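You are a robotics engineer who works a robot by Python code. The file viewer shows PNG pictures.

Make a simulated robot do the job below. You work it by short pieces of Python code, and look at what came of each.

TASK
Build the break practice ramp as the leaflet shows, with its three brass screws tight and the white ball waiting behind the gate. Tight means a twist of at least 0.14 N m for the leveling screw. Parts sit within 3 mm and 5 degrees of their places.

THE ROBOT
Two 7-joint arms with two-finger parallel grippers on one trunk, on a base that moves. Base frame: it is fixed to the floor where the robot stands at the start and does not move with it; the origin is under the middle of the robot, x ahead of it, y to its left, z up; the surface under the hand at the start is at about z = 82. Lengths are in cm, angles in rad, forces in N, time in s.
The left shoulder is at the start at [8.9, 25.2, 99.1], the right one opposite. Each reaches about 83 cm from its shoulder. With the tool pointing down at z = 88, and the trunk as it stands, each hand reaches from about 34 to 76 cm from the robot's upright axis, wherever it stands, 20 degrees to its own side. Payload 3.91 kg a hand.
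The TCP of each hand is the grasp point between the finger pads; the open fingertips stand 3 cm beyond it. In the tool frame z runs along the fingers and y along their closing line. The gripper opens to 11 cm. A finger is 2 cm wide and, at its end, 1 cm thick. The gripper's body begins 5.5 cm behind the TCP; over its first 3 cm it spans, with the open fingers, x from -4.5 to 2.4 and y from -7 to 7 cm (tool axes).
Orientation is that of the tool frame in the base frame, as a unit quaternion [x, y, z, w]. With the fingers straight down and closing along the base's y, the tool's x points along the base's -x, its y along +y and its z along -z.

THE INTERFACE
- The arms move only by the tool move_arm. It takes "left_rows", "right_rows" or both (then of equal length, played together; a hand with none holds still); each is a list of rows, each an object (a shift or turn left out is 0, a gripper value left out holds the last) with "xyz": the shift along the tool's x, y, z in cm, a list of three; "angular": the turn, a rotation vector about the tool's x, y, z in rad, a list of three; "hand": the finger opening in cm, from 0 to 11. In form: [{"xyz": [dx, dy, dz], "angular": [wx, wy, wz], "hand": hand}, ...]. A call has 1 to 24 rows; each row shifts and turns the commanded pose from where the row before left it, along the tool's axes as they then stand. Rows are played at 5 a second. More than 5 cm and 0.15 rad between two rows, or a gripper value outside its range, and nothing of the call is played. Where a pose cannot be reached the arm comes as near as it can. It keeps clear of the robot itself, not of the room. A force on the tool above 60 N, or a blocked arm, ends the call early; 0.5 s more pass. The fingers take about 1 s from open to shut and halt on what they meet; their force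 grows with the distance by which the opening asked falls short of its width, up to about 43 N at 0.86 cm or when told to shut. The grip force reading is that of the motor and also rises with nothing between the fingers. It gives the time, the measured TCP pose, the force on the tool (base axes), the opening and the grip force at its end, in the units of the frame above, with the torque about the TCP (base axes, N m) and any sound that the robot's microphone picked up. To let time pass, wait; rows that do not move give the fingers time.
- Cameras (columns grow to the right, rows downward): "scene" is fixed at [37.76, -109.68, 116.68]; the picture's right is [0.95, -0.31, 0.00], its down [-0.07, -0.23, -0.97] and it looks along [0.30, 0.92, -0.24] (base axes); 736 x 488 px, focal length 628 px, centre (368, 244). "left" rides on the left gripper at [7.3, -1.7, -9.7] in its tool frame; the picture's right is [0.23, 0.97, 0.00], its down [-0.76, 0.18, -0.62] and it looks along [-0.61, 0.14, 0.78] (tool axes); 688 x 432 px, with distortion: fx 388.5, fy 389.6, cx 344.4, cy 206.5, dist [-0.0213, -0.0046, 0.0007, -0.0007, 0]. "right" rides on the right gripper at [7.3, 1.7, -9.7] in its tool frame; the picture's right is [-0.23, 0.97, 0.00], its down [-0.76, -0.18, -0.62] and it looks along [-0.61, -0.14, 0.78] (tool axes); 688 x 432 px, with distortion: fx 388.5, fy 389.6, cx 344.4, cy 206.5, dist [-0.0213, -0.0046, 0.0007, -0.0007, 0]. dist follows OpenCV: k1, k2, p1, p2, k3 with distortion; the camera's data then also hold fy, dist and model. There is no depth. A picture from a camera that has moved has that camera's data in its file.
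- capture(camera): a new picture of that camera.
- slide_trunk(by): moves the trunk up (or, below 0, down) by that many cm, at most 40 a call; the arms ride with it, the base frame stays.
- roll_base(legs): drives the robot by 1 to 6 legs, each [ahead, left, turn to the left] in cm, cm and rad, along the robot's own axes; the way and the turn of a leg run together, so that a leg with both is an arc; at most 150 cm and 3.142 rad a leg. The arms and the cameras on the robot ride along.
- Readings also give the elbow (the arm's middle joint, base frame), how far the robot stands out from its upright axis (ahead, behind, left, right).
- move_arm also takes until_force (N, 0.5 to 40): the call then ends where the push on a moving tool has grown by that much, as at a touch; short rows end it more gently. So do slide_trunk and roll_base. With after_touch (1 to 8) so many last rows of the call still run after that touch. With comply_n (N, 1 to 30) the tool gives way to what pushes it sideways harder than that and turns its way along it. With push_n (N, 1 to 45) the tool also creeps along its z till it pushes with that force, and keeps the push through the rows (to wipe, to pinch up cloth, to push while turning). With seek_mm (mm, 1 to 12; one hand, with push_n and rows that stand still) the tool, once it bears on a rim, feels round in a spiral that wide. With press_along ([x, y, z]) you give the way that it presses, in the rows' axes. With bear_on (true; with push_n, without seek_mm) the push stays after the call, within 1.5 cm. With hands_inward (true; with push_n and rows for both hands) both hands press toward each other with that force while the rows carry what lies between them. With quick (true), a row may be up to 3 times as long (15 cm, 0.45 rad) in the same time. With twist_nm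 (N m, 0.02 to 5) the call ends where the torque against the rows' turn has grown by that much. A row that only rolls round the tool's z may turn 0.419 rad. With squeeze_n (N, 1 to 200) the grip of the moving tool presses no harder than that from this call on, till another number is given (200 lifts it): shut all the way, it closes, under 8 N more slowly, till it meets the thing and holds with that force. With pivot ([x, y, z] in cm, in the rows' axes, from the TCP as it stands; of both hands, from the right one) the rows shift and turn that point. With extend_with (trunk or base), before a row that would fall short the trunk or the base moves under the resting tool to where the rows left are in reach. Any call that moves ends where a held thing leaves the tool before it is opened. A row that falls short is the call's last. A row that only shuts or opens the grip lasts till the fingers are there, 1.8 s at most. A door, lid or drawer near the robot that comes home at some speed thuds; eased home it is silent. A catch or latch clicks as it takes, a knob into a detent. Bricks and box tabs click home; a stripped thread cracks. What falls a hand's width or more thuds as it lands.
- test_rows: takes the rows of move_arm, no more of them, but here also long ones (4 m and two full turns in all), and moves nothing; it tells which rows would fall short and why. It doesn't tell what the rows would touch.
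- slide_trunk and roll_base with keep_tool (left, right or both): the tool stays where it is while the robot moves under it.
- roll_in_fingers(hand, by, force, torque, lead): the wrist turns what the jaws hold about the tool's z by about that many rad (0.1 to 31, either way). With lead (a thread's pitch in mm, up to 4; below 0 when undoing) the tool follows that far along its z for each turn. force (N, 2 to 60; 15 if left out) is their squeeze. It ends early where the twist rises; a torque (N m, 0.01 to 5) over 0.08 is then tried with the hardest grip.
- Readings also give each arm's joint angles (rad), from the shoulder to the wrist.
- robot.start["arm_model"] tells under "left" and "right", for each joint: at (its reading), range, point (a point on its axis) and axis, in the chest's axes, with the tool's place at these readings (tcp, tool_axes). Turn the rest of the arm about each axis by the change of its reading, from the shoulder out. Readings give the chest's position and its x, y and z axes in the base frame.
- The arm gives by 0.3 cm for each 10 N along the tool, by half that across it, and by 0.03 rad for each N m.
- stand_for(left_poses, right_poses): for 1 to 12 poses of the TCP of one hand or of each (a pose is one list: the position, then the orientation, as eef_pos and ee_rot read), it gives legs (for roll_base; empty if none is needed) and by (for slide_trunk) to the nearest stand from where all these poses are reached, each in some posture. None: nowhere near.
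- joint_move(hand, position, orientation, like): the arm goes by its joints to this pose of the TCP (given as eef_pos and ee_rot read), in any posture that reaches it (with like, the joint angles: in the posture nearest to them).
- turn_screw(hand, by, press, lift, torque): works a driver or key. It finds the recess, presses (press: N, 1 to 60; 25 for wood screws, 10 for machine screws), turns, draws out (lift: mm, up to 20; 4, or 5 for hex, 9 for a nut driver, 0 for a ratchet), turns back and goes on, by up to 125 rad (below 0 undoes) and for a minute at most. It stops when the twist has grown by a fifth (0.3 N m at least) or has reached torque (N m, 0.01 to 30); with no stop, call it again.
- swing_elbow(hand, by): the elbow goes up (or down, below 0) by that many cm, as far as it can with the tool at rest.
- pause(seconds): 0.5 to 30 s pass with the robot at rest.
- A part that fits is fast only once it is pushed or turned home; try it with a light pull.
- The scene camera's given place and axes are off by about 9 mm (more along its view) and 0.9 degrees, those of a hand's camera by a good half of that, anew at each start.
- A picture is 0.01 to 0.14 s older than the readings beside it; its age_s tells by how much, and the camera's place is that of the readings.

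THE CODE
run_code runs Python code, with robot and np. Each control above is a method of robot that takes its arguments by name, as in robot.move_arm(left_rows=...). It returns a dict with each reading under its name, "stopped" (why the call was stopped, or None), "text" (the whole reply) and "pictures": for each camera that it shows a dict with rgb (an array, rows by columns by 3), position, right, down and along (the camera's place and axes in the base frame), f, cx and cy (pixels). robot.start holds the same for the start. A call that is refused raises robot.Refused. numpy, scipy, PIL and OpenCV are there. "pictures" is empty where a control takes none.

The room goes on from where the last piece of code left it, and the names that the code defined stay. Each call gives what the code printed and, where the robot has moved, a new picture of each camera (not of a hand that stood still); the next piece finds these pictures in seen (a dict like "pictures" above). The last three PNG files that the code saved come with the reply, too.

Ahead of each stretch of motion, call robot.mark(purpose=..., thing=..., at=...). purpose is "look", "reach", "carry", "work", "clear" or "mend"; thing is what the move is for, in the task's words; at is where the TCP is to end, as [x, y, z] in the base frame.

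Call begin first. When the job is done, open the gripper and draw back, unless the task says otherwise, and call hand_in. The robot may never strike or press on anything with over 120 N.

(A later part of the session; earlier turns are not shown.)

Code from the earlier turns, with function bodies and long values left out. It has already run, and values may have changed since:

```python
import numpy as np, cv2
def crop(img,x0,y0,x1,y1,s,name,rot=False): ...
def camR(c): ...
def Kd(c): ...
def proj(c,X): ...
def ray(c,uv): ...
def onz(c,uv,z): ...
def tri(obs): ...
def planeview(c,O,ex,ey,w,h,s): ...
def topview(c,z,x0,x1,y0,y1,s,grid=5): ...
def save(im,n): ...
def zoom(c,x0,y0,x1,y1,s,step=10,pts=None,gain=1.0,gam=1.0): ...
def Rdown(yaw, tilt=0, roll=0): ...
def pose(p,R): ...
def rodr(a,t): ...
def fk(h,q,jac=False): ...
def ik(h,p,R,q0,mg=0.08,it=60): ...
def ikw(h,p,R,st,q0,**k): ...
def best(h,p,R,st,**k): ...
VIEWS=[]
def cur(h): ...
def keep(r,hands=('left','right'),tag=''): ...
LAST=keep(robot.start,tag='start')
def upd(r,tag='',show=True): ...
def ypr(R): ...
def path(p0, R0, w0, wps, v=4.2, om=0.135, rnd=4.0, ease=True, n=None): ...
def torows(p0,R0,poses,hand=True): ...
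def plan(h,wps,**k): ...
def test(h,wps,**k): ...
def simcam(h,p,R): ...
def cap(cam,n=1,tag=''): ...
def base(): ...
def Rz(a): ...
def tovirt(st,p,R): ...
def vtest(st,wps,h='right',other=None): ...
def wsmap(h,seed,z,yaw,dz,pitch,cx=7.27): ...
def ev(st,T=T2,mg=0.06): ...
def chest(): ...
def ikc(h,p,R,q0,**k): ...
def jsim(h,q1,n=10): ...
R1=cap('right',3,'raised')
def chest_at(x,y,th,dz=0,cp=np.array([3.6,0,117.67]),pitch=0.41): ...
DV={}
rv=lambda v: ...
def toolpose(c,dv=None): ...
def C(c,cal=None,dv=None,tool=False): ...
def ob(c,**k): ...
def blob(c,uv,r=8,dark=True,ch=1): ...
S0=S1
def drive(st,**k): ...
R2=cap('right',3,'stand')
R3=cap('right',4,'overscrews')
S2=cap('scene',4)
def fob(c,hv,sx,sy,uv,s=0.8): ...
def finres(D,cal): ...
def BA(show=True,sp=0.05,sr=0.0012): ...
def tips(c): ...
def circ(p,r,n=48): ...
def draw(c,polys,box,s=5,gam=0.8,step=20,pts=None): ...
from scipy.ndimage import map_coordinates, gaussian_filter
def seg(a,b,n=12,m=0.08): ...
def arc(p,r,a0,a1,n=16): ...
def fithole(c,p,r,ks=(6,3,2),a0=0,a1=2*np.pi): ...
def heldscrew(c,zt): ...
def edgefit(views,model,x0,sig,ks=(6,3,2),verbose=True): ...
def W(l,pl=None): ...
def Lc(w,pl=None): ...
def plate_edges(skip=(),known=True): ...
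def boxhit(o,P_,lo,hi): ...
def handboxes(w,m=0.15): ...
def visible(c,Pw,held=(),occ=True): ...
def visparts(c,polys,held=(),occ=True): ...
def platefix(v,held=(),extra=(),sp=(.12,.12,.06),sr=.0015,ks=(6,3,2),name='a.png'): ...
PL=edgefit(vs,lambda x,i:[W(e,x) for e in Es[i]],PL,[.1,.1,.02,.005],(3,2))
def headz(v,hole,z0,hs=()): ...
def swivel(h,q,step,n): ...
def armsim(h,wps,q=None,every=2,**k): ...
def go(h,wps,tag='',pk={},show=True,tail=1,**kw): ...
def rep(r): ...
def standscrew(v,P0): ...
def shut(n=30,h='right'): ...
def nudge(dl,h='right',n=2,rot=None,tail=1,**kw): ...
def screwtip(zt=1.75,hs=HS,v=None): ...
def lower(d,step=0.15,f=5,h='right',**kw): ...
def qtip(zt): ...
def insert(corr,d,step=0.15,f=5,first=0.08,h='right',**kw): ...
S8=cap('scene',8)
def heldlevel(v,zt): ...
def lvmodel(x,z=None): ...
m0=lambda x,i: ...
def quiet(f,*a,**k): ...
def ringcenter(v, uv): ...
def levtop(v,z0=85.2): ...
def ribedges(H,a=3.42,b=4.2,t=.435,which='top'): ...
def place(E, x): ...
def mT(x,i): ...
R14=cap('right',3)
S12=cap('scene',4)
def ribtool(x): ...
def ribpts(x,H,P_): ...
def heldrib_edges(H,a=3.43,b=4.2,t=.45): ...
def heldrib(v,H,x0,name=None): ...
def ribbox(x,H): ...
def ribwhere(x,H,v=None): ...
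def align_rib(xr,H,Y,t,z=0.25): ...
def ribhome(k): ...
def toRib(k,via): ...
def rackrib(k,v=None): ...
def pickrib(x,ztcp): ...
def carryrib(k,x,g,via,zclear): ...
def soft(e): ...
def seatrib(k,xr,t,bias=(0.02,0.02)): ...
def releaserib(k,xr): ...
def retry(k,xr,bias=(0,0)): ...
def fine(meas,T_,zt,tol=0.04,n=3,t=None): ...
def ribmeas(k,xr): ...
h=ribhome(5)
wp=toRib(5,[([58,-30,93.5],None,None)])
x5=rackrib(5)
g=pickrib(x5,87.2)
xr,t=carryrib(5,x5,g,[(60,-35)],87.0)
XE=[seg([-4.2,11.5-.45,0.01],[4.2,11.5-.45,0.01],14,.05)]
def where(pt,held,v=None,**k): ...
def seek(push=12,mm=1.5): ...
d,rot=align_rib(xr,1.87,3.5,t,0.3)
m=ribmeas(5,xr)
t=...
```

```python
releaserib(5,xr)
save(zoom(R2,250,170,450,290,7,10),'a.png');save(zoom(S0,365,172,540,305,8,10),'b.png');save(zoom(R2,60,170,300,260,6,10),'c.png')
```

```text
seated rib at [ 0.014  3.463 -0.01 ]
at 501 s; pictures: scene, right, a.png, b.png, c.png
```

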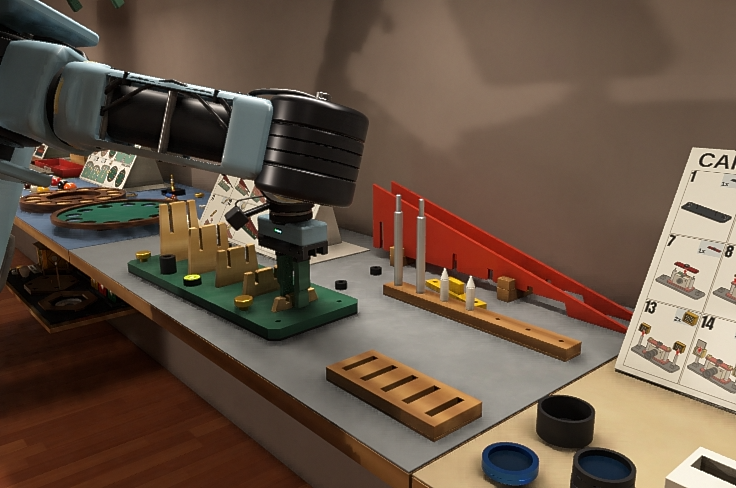

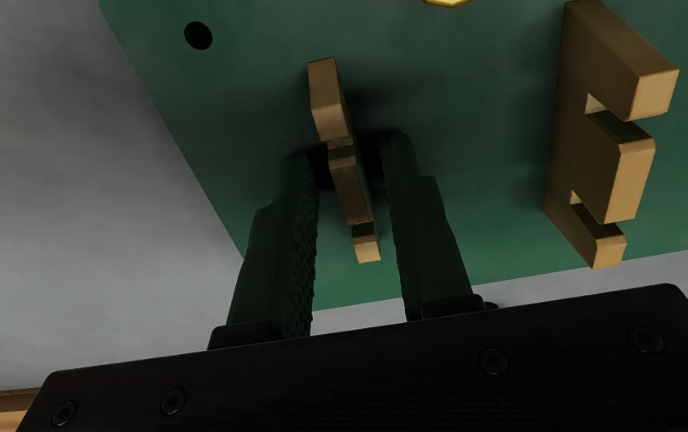

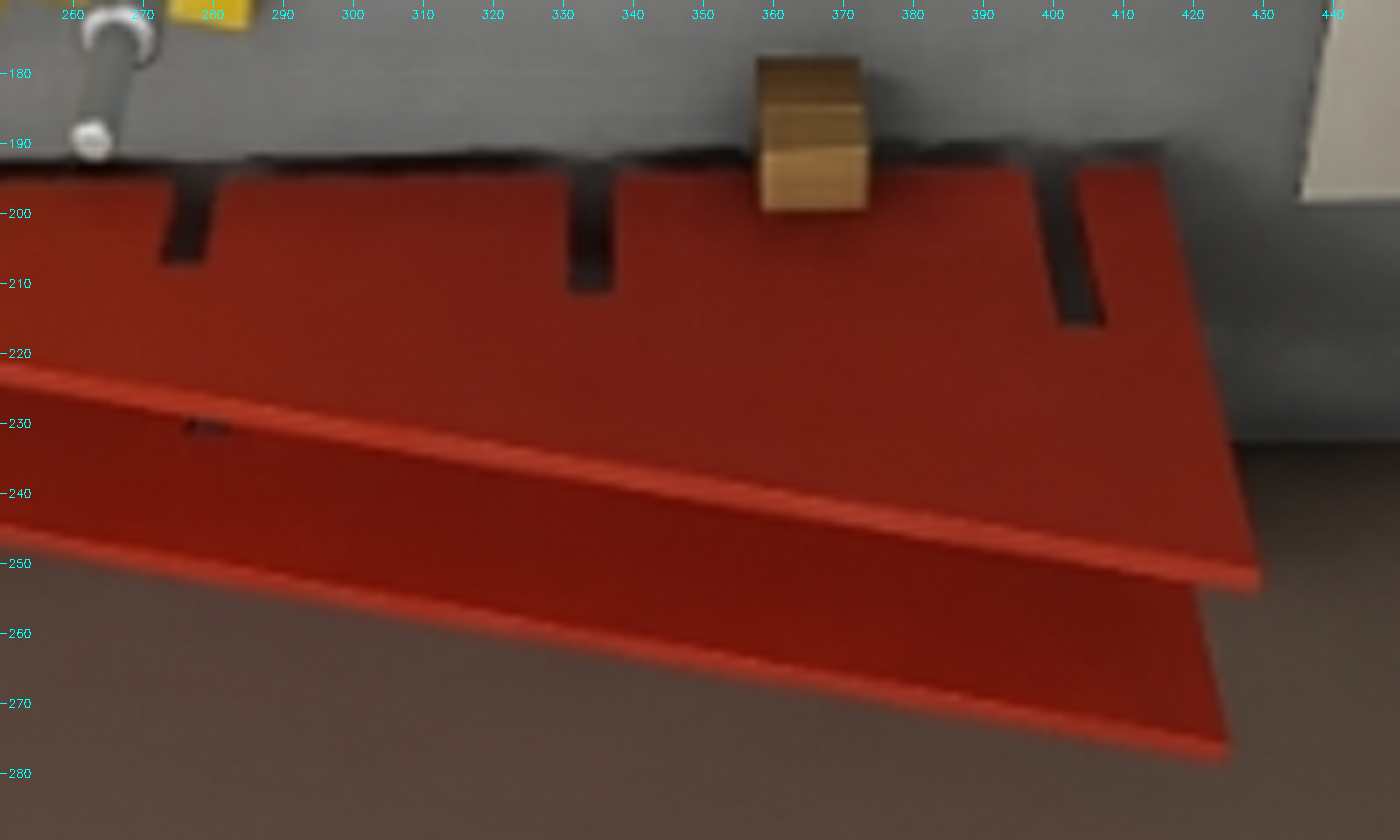

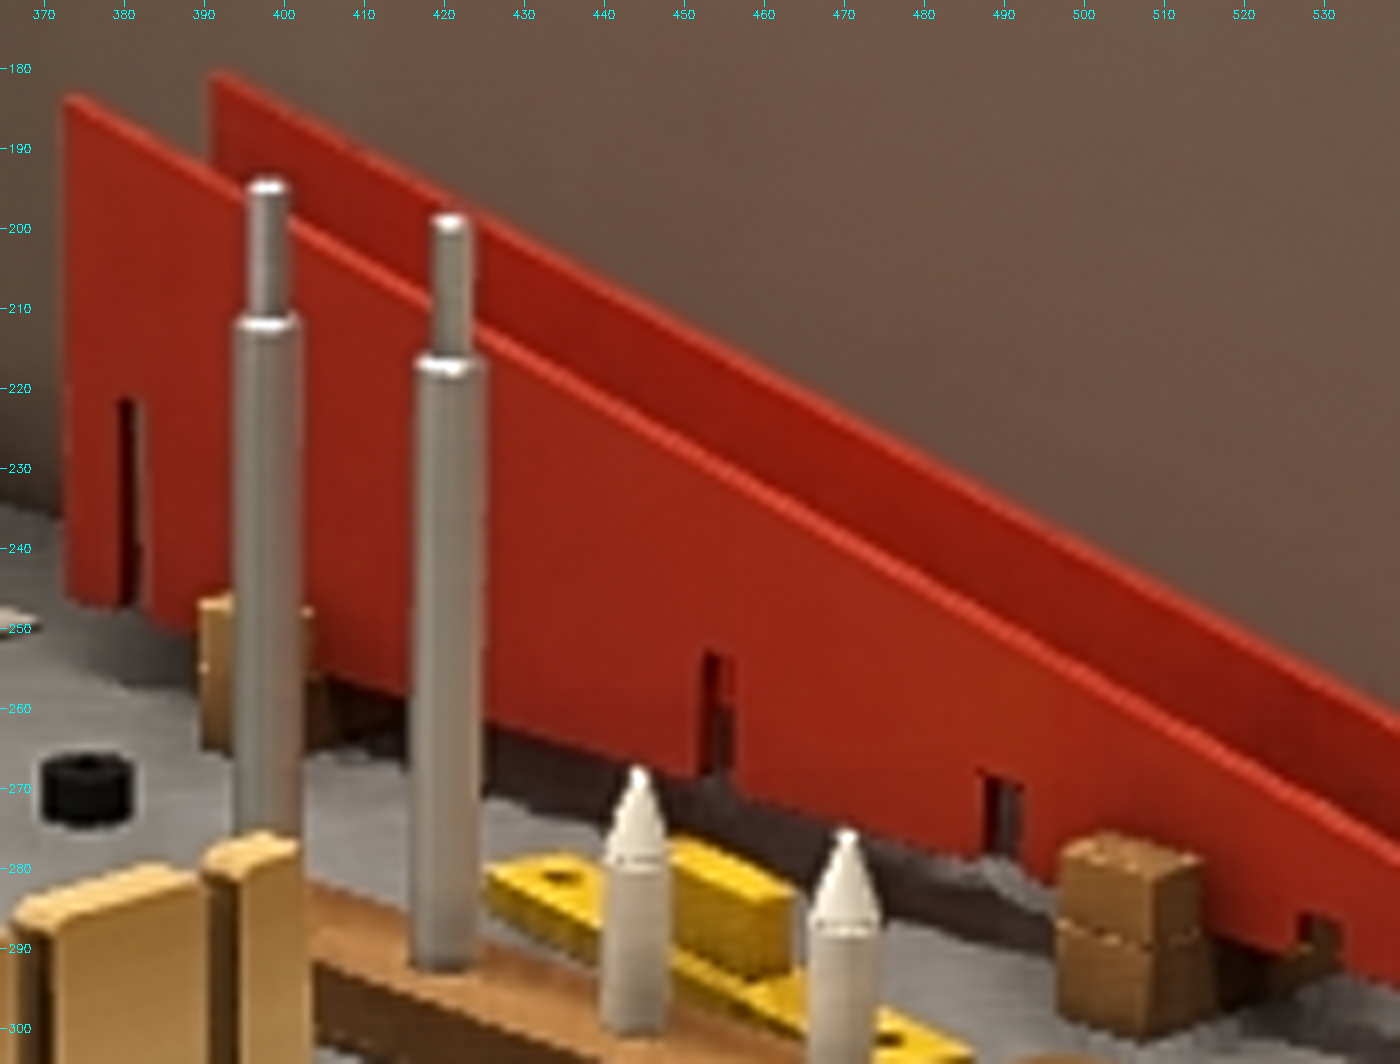

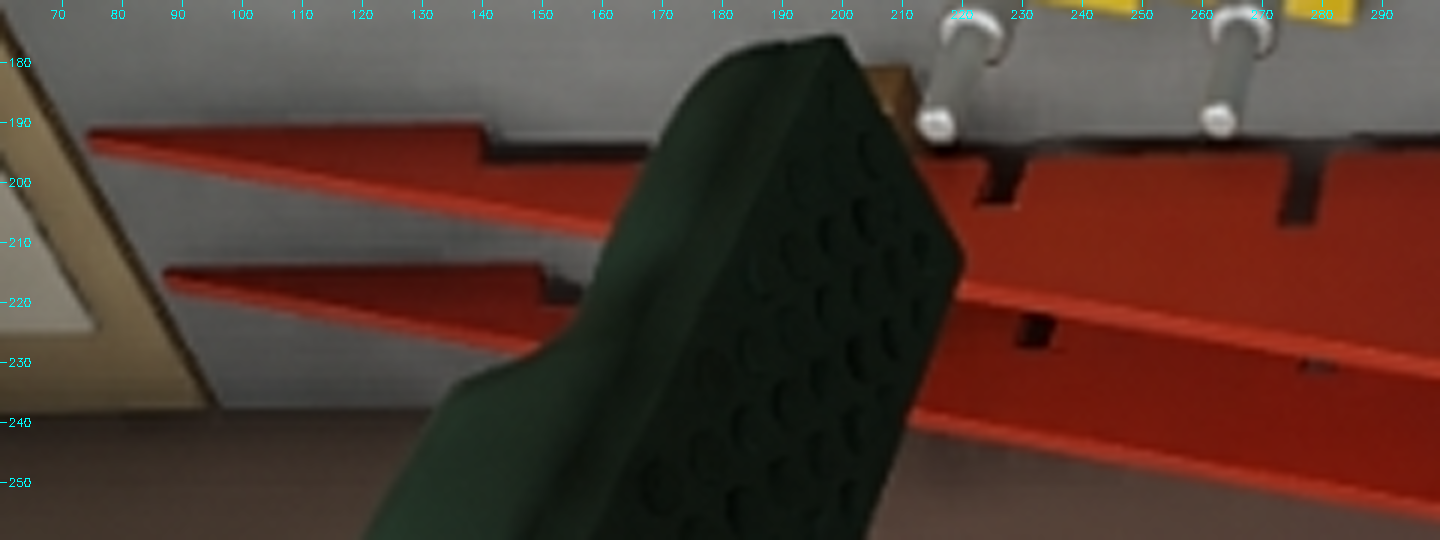

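```python
cs,c2,c3=C(S0),C(R2),C(R3)
A_,e=tri([(cs,(372.6,183.7)),(c2,(429.5,251))]);print(A_,e)
B_,e=tri([(cs,(390.8,180.6)),(c2,(425,275.7))]);print(B_,e)
T1,e=tri([(c3,(297.7,243)),(c2,(74.4,191.6))]);print(T1,e)
T2_,e=tri([(c3,(317.6,267)),(c2,(87,215))]);print(T2_,e)
yawR=np.arctan2((A_-T1)[1],(A_-T1)[0])-np.pi/2;print(yawR,np.linalg.norm((A_-T1)[:2]),(B_-A_)@Rz(yawR))
def onface(c,uv,P0=A_):
    n=Rz(yawR)[:,0];v=ray(c,uv);X=c['position']+v*((P0-c['position'])@n)/(v@n);return ((X-A_)@Rz(yawR)+[0,41.5,A_[2]])[1:]
for n,uv in dict(backbot=(415.5,193.3),s1a=(403,193.4),s1b=(396.8,193.5),s1top=(407.5,216),s1topb=(401,216.3),s2a=(337.3,194.4),s2b=(330.8,194.4),s2top=(337,211.3),s3a=(280.7,195),s3b=(274.5,195.2),s3top=(279,207.2),s4a=(230.5,195.6),s4top=(228.5,203.7),step=(139.8,196.8),stepb=(140.6,190.3),tip=(74.4,191.6),top=(250,221.5)).items(): print(n,onface(c2,uv))
for n,uv in dict(s5a=(448,197.5),s5b=(437,201.5),s5top=(448,203.8),step=(387,218.7),stepb=(380.5,210.7),s4a=(610,136),s4b=(598.5,142),s4top=(626,154)).items(): print(n,onface(c3,uv))
```

```text
[78.774  6.992 97.057] [array([-0.1,  0. ]), array([-0. ,  0.1])]
[83.32   8.803 97.136] [array([-0.,  0.]), array([-0. ,  0.1])]
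[ 99.772 -44.784  82.291] [array([-0. , -0.2]), array([-0. ,  0.1])]
[104.358 -42.908  82.316] [array([0. , 0.4]), array([ 0.1, -0.3])]
0.38529093927880265 55.872677265706194 [ 4.894 -0.031  0.079]
backbot [41.571 84.277]
s1a [39.575 84.252]
s1b [38.583 84.252]
s1top [39.538 89.785]
s1topb [38.565 89.829]
s2a [29.078 84.24 ]
s2b [28.04  84.212]
s2top [29.048 88.435]
s3a [20.03  84.154]
s3b [19.041 84.18 ]
s3top [20.128 87.229]
s4a [11.974 84.091]
s4top [12.111 86.161]
step [-2.718 83.993]
stepb [-3.289 82.236]
tip [-14.387  82.256]
top [16.237 90.449]
s5a [ 4.219 84.188]
s5b [ 3.012 84.17 ]
s5top [ 4.011 85.125]
step [-2.716 83.935]
stepb [-3.349 82.21 ]
s4a [20.274 84.078]
s4b [19.119 84.307]
s4top [20.069 87.155]
at 501 s; pictures: none, as the robot has not moved
```

```python
RS_=[(39,5.55),(28.5,4.2),(19.5,3.05),(11.5,2.03),(3.5,0.95)]
def railoutline(g=None):
    top=lambda y:12.85-(41.5-y)*0.2625
    o=[(41.5,top(41.5)),(41.5,0)]
    for y,d in RS_: o+=[(y+.49,0),(y+.49,d),(y-.49,d),(y-.49,0)]
    o+=[(-2.7,0),(-3.3,-1.75),(-14.4,-1.75),(-14.4,top(-14.4)+.15),(41.5,top(41.5))]
    return np.array(o)
def railedges(xs,skip=()):
    o=railoutline();E=[]
    for i,(a,b) in enumerate(zip(o[:-1],o[1:])):
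        L=np.linalg.norm(a-b)
        if L>0.8 and i not in skip: E.append(seg([xs,*a],[xs,*b],max(4,int(L*1.2)),min(.2,.25/L)))
    return E
o=railoutline();print(len(o))
def railpose(x): return np.array(x[:3]),Rz(x[3])@rv([x[4],x[5],0])
def railw(x,P_): t,R=railpose(x);return (np.array(P_,float)-[0,22,0])@R.T+t
xN=np.r_[(A_+Rz(yawR)@[0.3,-19.5,0])[:2],84.17,yawR,0.005,0];xF=xN+np.r_[Rz(yawR)@[4.89,0,0],0,0,0]
vs=[C(R2),C(R3),C(R1),C(S0)]
El=[]
for c in vs:
    E=railedges(-.3);Ew=visparts(c,[railw(xN,e) for e in E],occ=False);t,R=railpose(xN);El.append([(e-t)@R+[0,22,0] for e in Ew])
xN=edgefit(vs,lambda x,i:[railw(x,e) for e in El[i]],xN,[.2,.2,.2,.01,.01,.01],(3,2,1.5))
xF=xN+np.r_[Rz(xN[3])@[4.89,0,0],0,0,0]
ol=lambda x,s:railw(x,np.c_[np.full(len(o),s),o])
save(draw(vs[0],[ol(xN,-.3),ol(xF,-.3)],(60,170,450,290),3.8),'a.png');save(draw(vs[1],[ol(xN,-.3),ol(xF,-.3)],(280,100,688,290),3.6),'b.png')
for uv in[(430,232.5),(100,238)]: print('wall beyond far rail',(onz(C(R2),uv,82.1)-xF[:3])@Rz(xN[3]))
print(xN,xF)
for st in[(14.5,-12.6,0.6),(15.5,-13.5,0.62),(16,-12,0.55)]:
    Rg=Rdown(xN[3]+np.pi/2);Rs=Rdown(PL[3]+np.pi/2)
    w=[([75,-15,106],Rg),(xF[:3]+[0,0,14],Rg),(xF[:3]+[0,0,7.5],Rg),(xF[:3]+[0,0,26],Rg),([71,-17,110],Rg),(W([1.65,22,22]),Rs),(W([1.65,22,7.7]),Rs),(W([-1.65,22,20]),Rs),(W([-1.65,22,7.7]),Rs)]
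    print(st,vtest(st,w))
```

```text
27
edgefit [ 86.326 -10.918  84.185   0.383   0.001   0.   ] sd [0.017 0.013 0.018 0.001 0.001 0.003] med px 0.25 out 0.09 n 608
wall beyond far rail [ 5.416 23.605 -2.085]
wall beyond far rail [  5.644 -36.595  -2.085]
[ 86.326 -10.918  84.185   0.383   0.001   0.   ] [90.862 -9.093 84.185  0.383  0.001  0.   ]
(14.5, -12.6, 0.6) every row is in reach
(15.5, -13.5, 0.62) every row is in reach
(16, -12, 0.55) every row is in reach
at 501 s; pictures: scene, a.png, b.png
```

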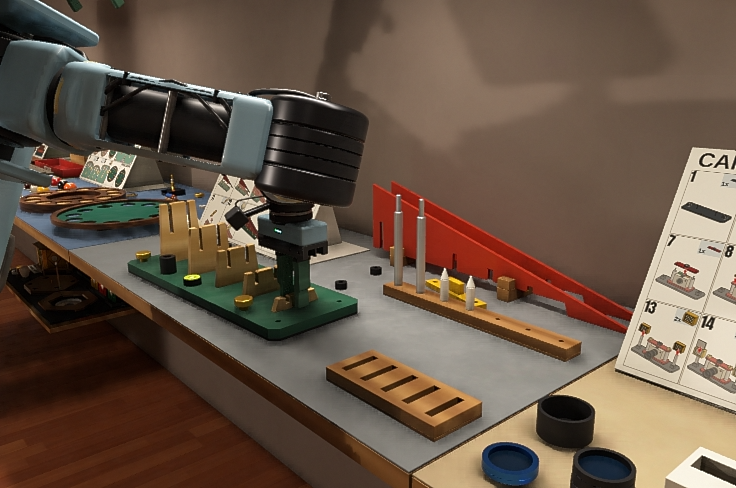

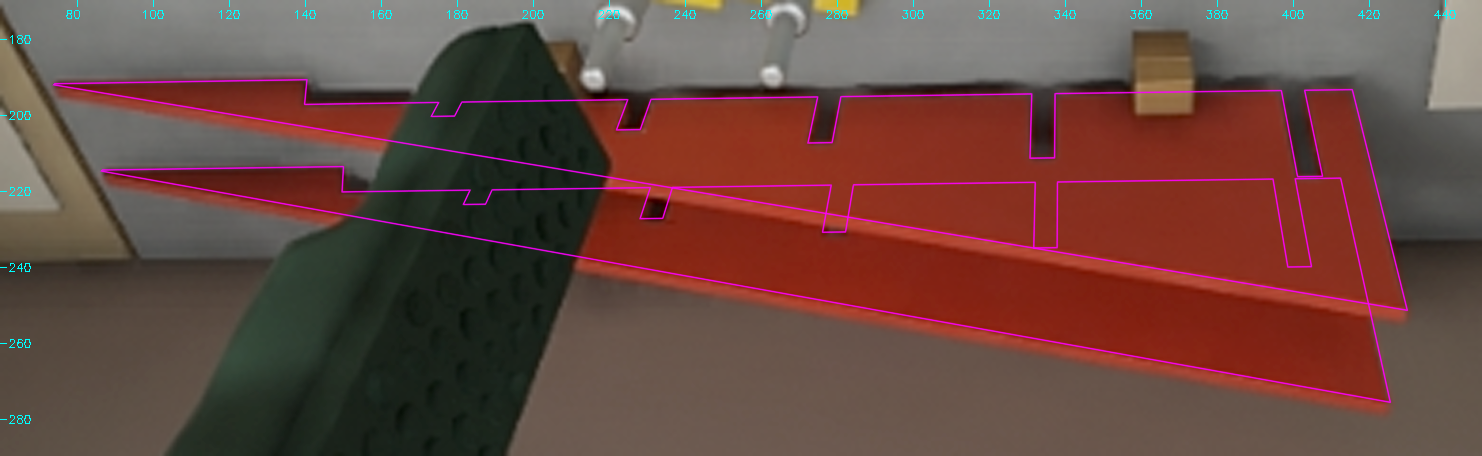

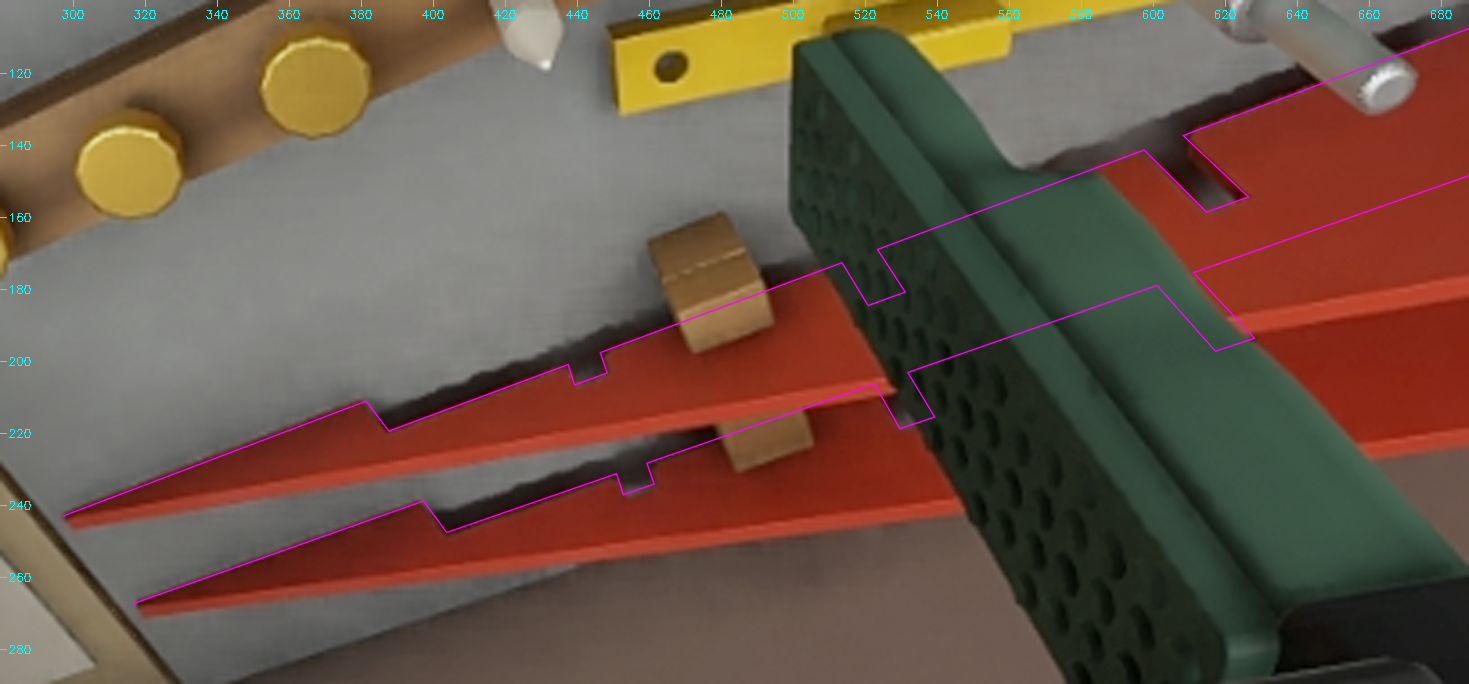

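```python
Sx=cap('scene',6);cs=C(Sx);Lx=cap('left',4)
rel=lambda X:((X-xF[:3])@Rz(xN[3])).round(2)
g_=Sx['rgb'].astype(float);sat=g_[...,0]-g_[...,2]
for u in(150,180,210,240,270,295):
    v0=int(321+(u-105)*0.787);col=gaussian_filter(sat[v0-14:v0+15,u],0.7);j=np.argmax(np.diff(col));print(u,v0-14+j+.5,rel(onz(cs,(u,v0-14+j+.5),0)))
save(zoom(Sx,0,250,400,488,3.5,20,gam=.6),'a.png');save(zoom(Lx,200,0,688,260,3,20,gam=.6),'b.png');save(zoom(Sx,0,0,736,260,2,0,gam=.7),'c.png')
```

```text
150 369.5 [  0.25 169.43 -84.18]
180 380.5 [  5.44 151.56 -84.18]
210 404.5 [  5.55 125.72 -84.18]
240 428.5 [  5.65 103.47 -84.18]
270 453.5 [  5.43  83.64 -84.18]
295 473.5 [  5.51  69.4  -84.18]
at 501 s; pictures: a.png, b.png, c.png
```

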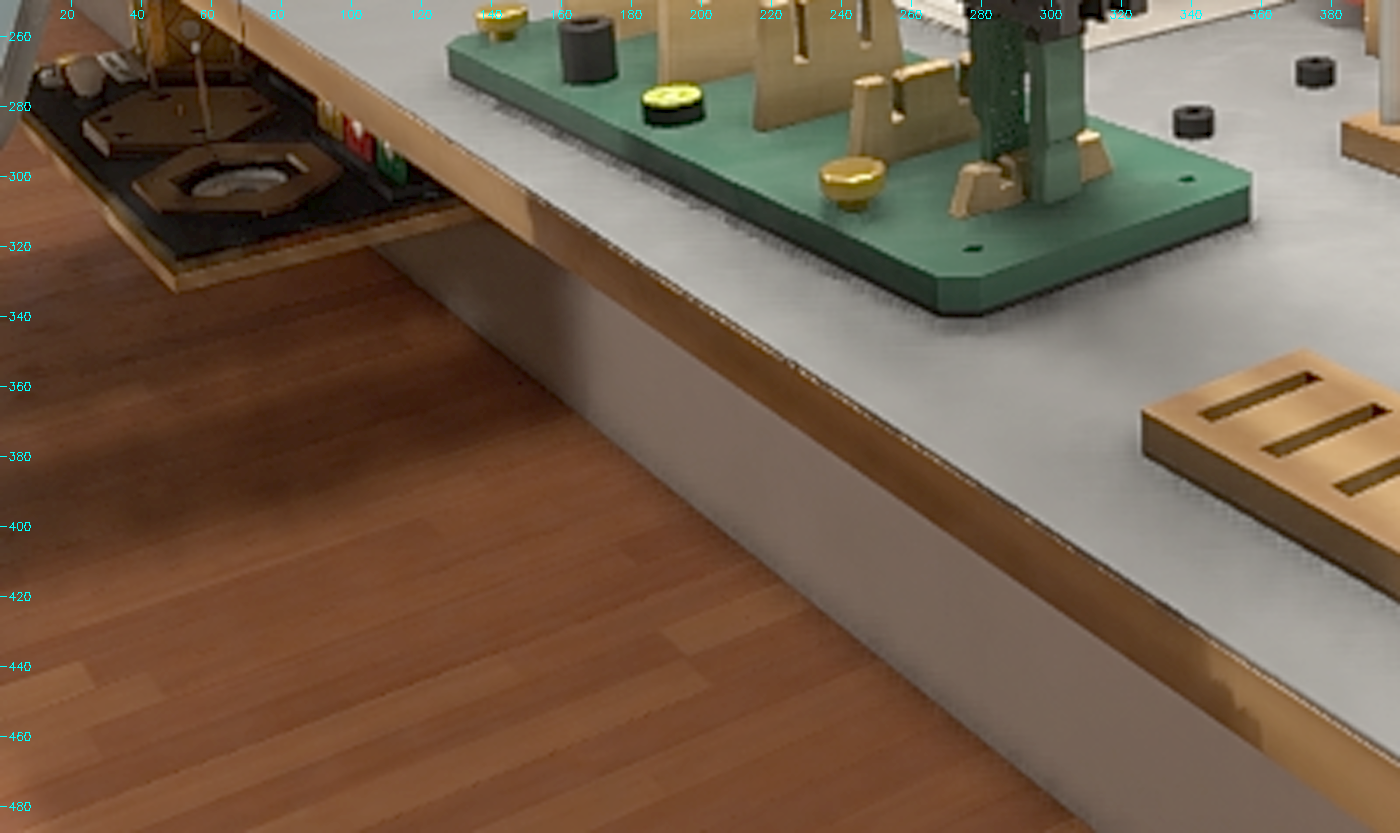

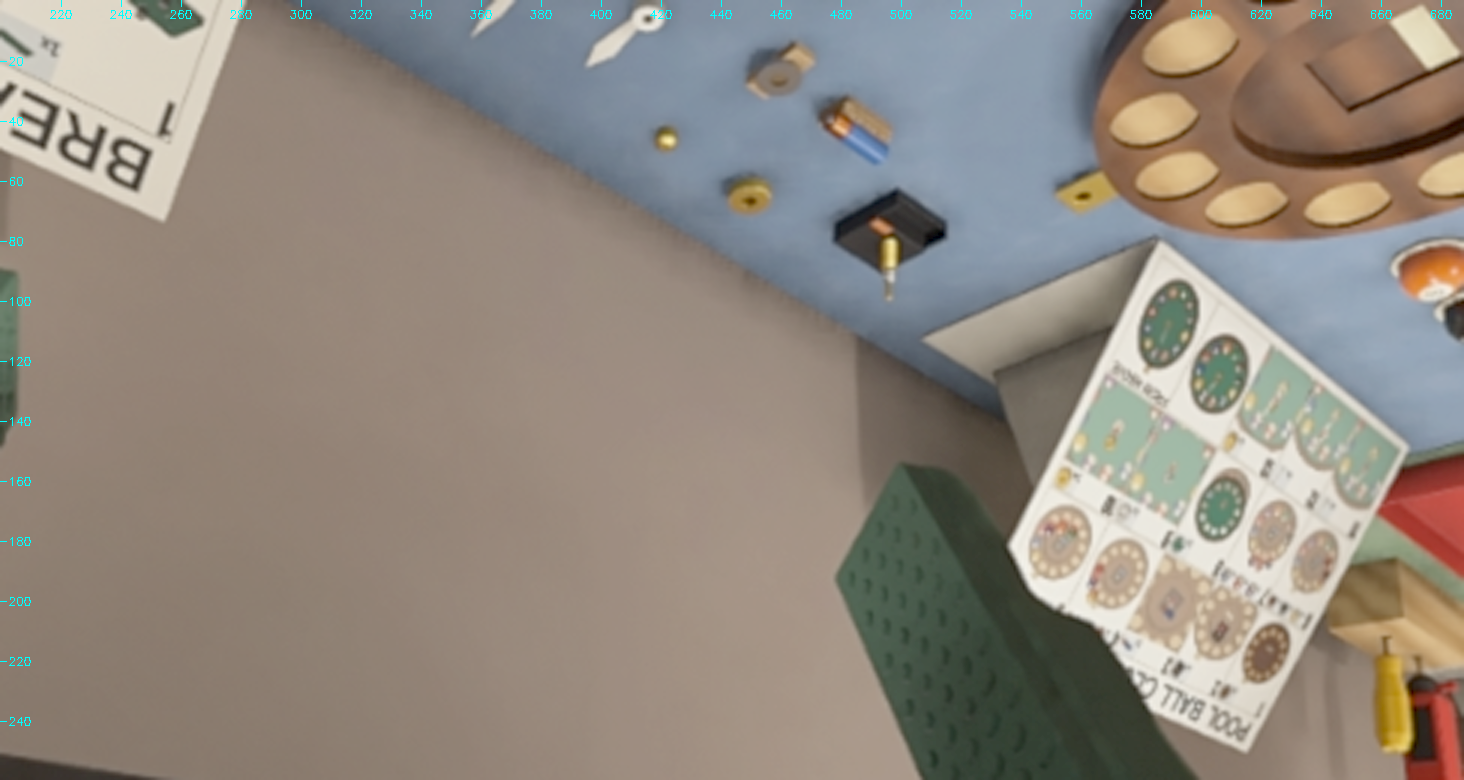

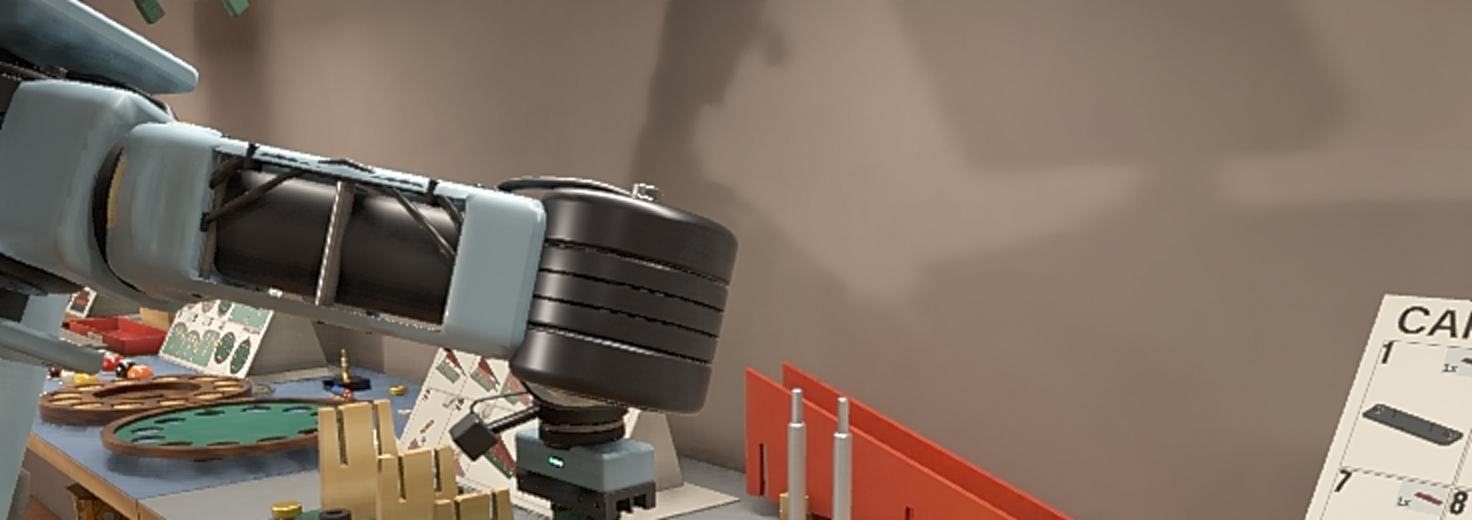

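```python
def bodybox(hw,z0,z1,x0=-2.4,x1=2.4):
    L=[[[x0,-hw,z],[x1,-hw,z],[x1,hw,z],[x0,hw,z],[x0,-hw,z]] for z in(z0,z1)]
    return L+[[[x,y,z0],[x,y,z1]] for x in(x0,x1) for y in(-hw,hw)]
def showbody(S,V,hw,s=7):
    tp,tR=toolpose(V);c=C(S);u=proj(c,tp+[0,0,8]);d=(tp-c['position'])@c['along'];m=628/d*10
    return draw(c,[np.array(b)@tR.T+tp for b in bodybox(hw,-6.3,-10.8,-2.3,2.3)],(u[0]-m,u[1]-m*1.4,u[0]+m,u[1]+m*.7),900/(2*m),step=10,gam=.7)
save(showbody(S12,R14,5.5),'a.png');save(showbody(S8,VIEWS[S8['id']-1],5.5),'b.png');save(showbody(S2,R3,5.5),'c.png')
```

```text
at 501 s; pictures: a.png, b.png, c.png
```

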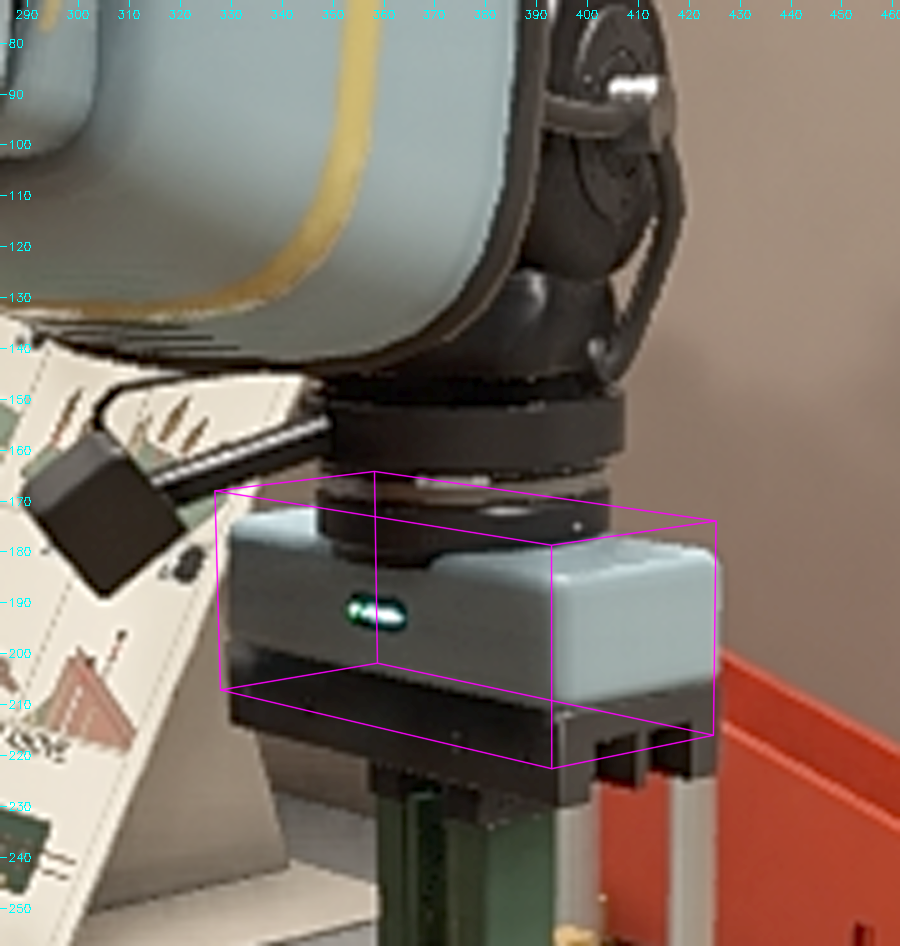

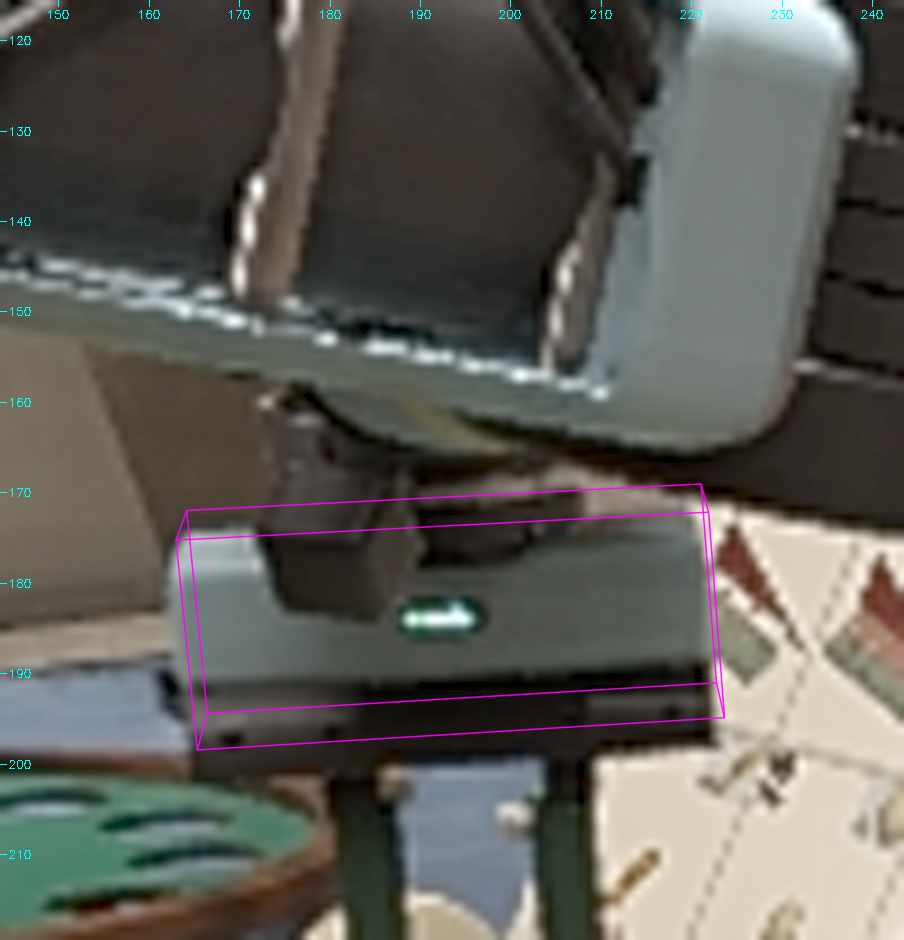

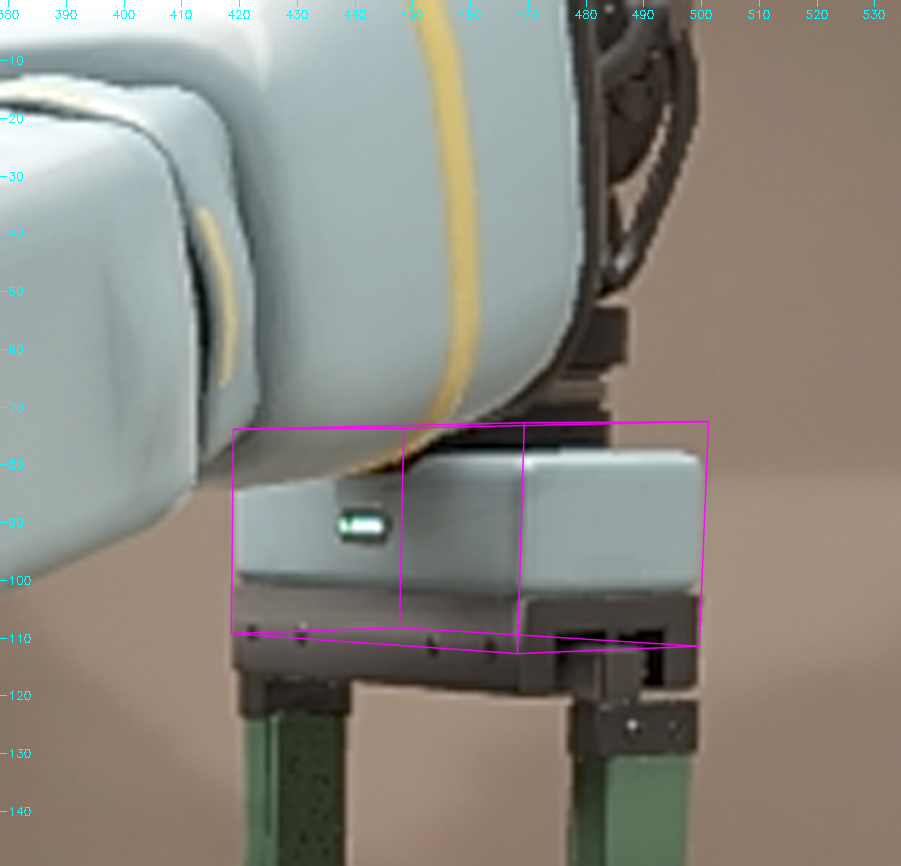

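```python
from PIL import Image
vs=cap('scene'); vr=cap('right')
print(type(vs), vs.keys() if isinstance(vs,dict) else None)
Image.fromarray(np.clip(vs['rgb'],0,255).astype(np.uint8)).resize((1472,976),Image.LANCZOS).save('s.png')
Image.fromarray(np.clip(vr['rgb'],0,255).astype(np.uint8)).resize((1376,864),Image.LANCZOS).save('r.png')
```

```text
<class 'dict'> dict_keys(['position', 'right', 'down', 'along', 'f', 'cx', 'cy', 'age_s', 'rgb', 'cam', 'tag', 'id'])
at 501 s; pictures: s.png, r.png
```

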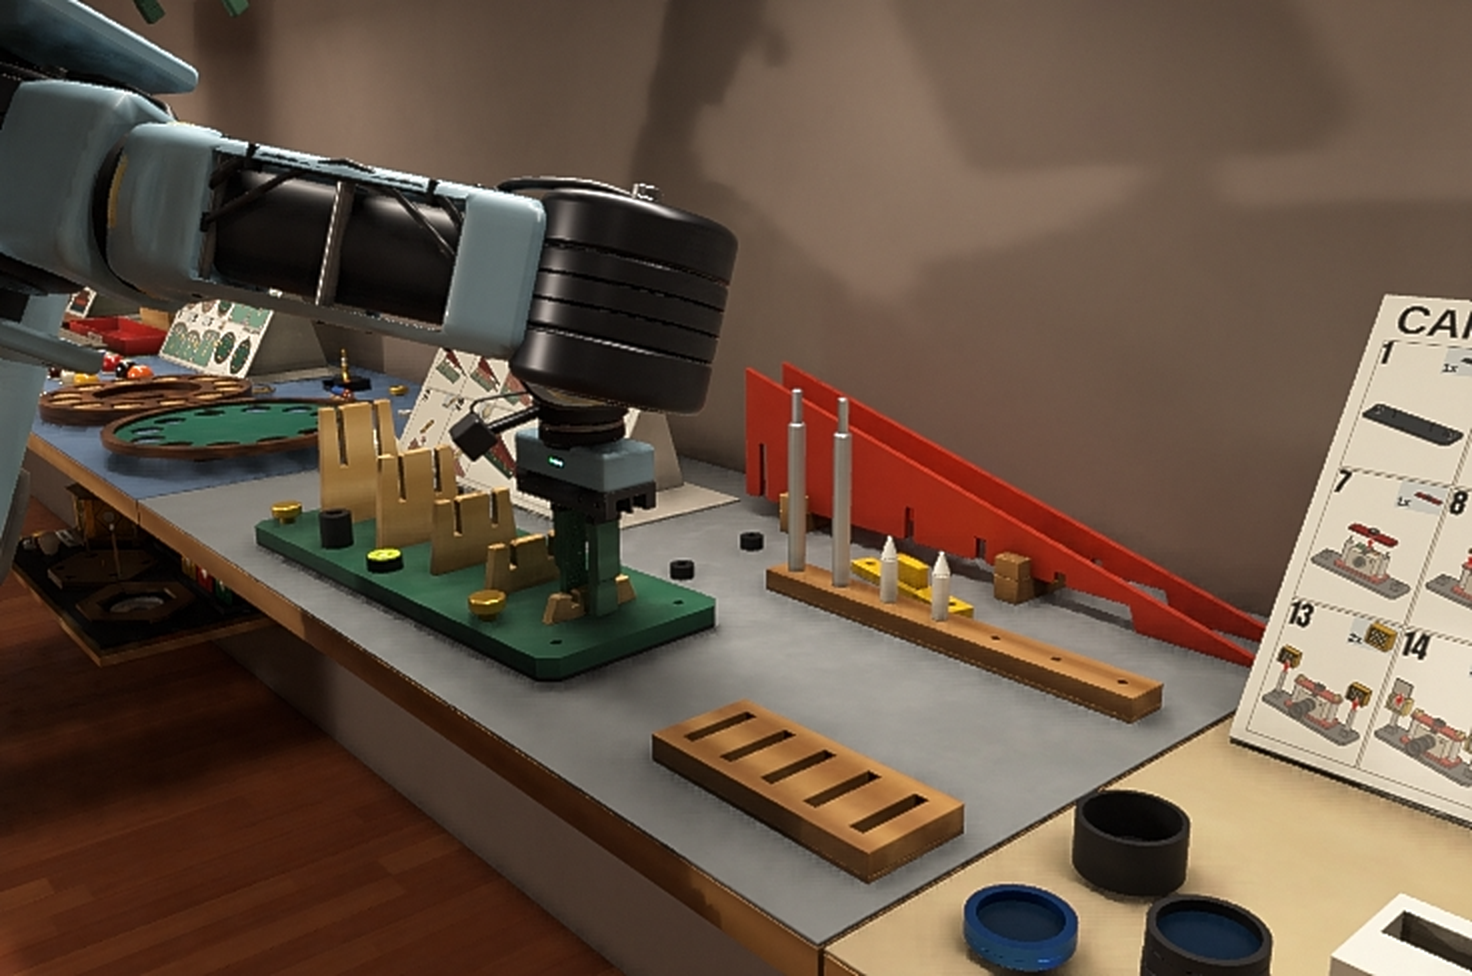

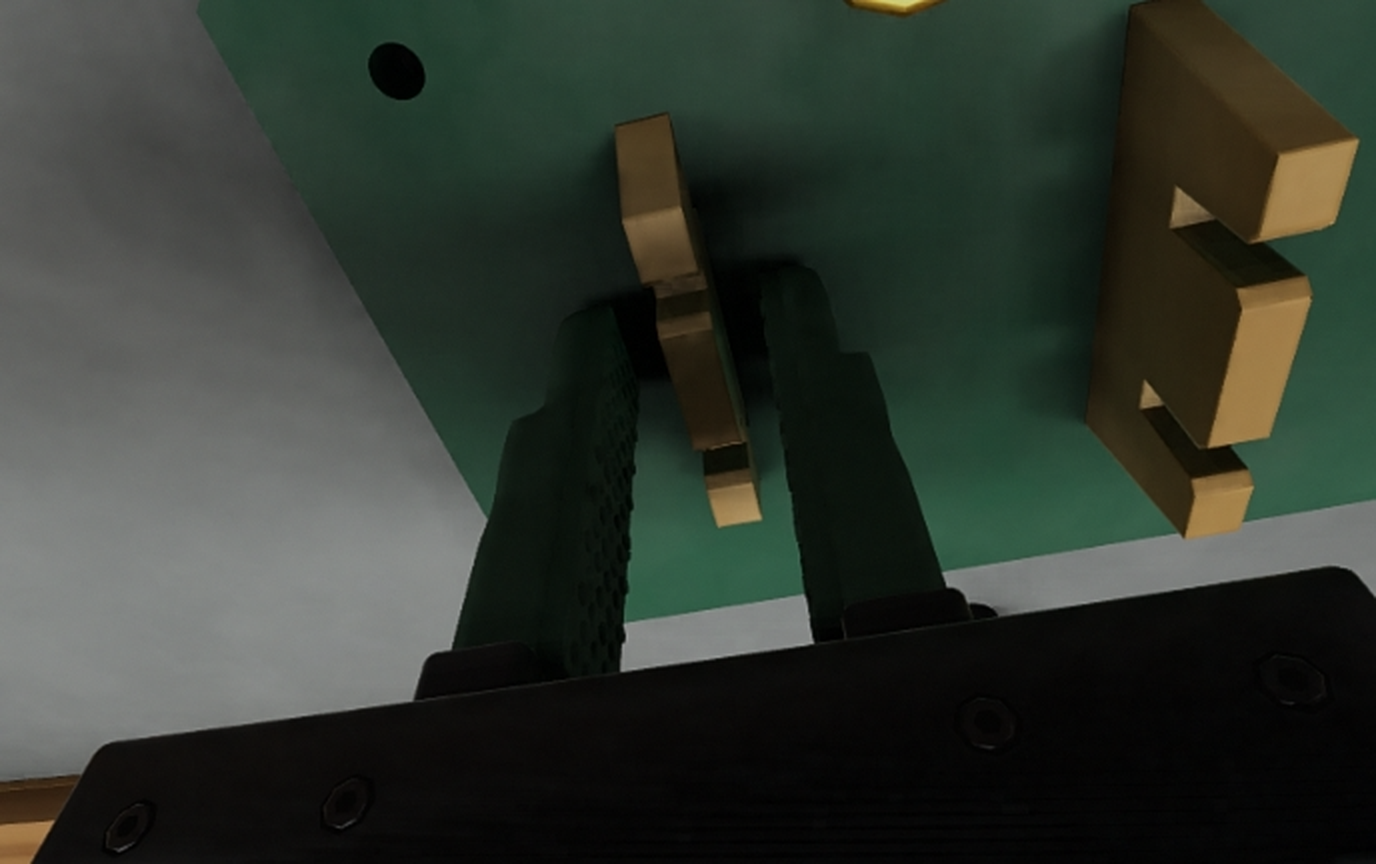

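```python
save(zoom(VIEWS[4],0,0,688,432,2,step=50),'a.png')
save(zoom(VIEWS[8],0,0,688,432,2,step=50),'b.png')
save(zoom(VIEWS[93],0,0,688,432,2,step=50),'c.png')
```

```text
at 501 s; pictures: a.png, b.png, c.png
```

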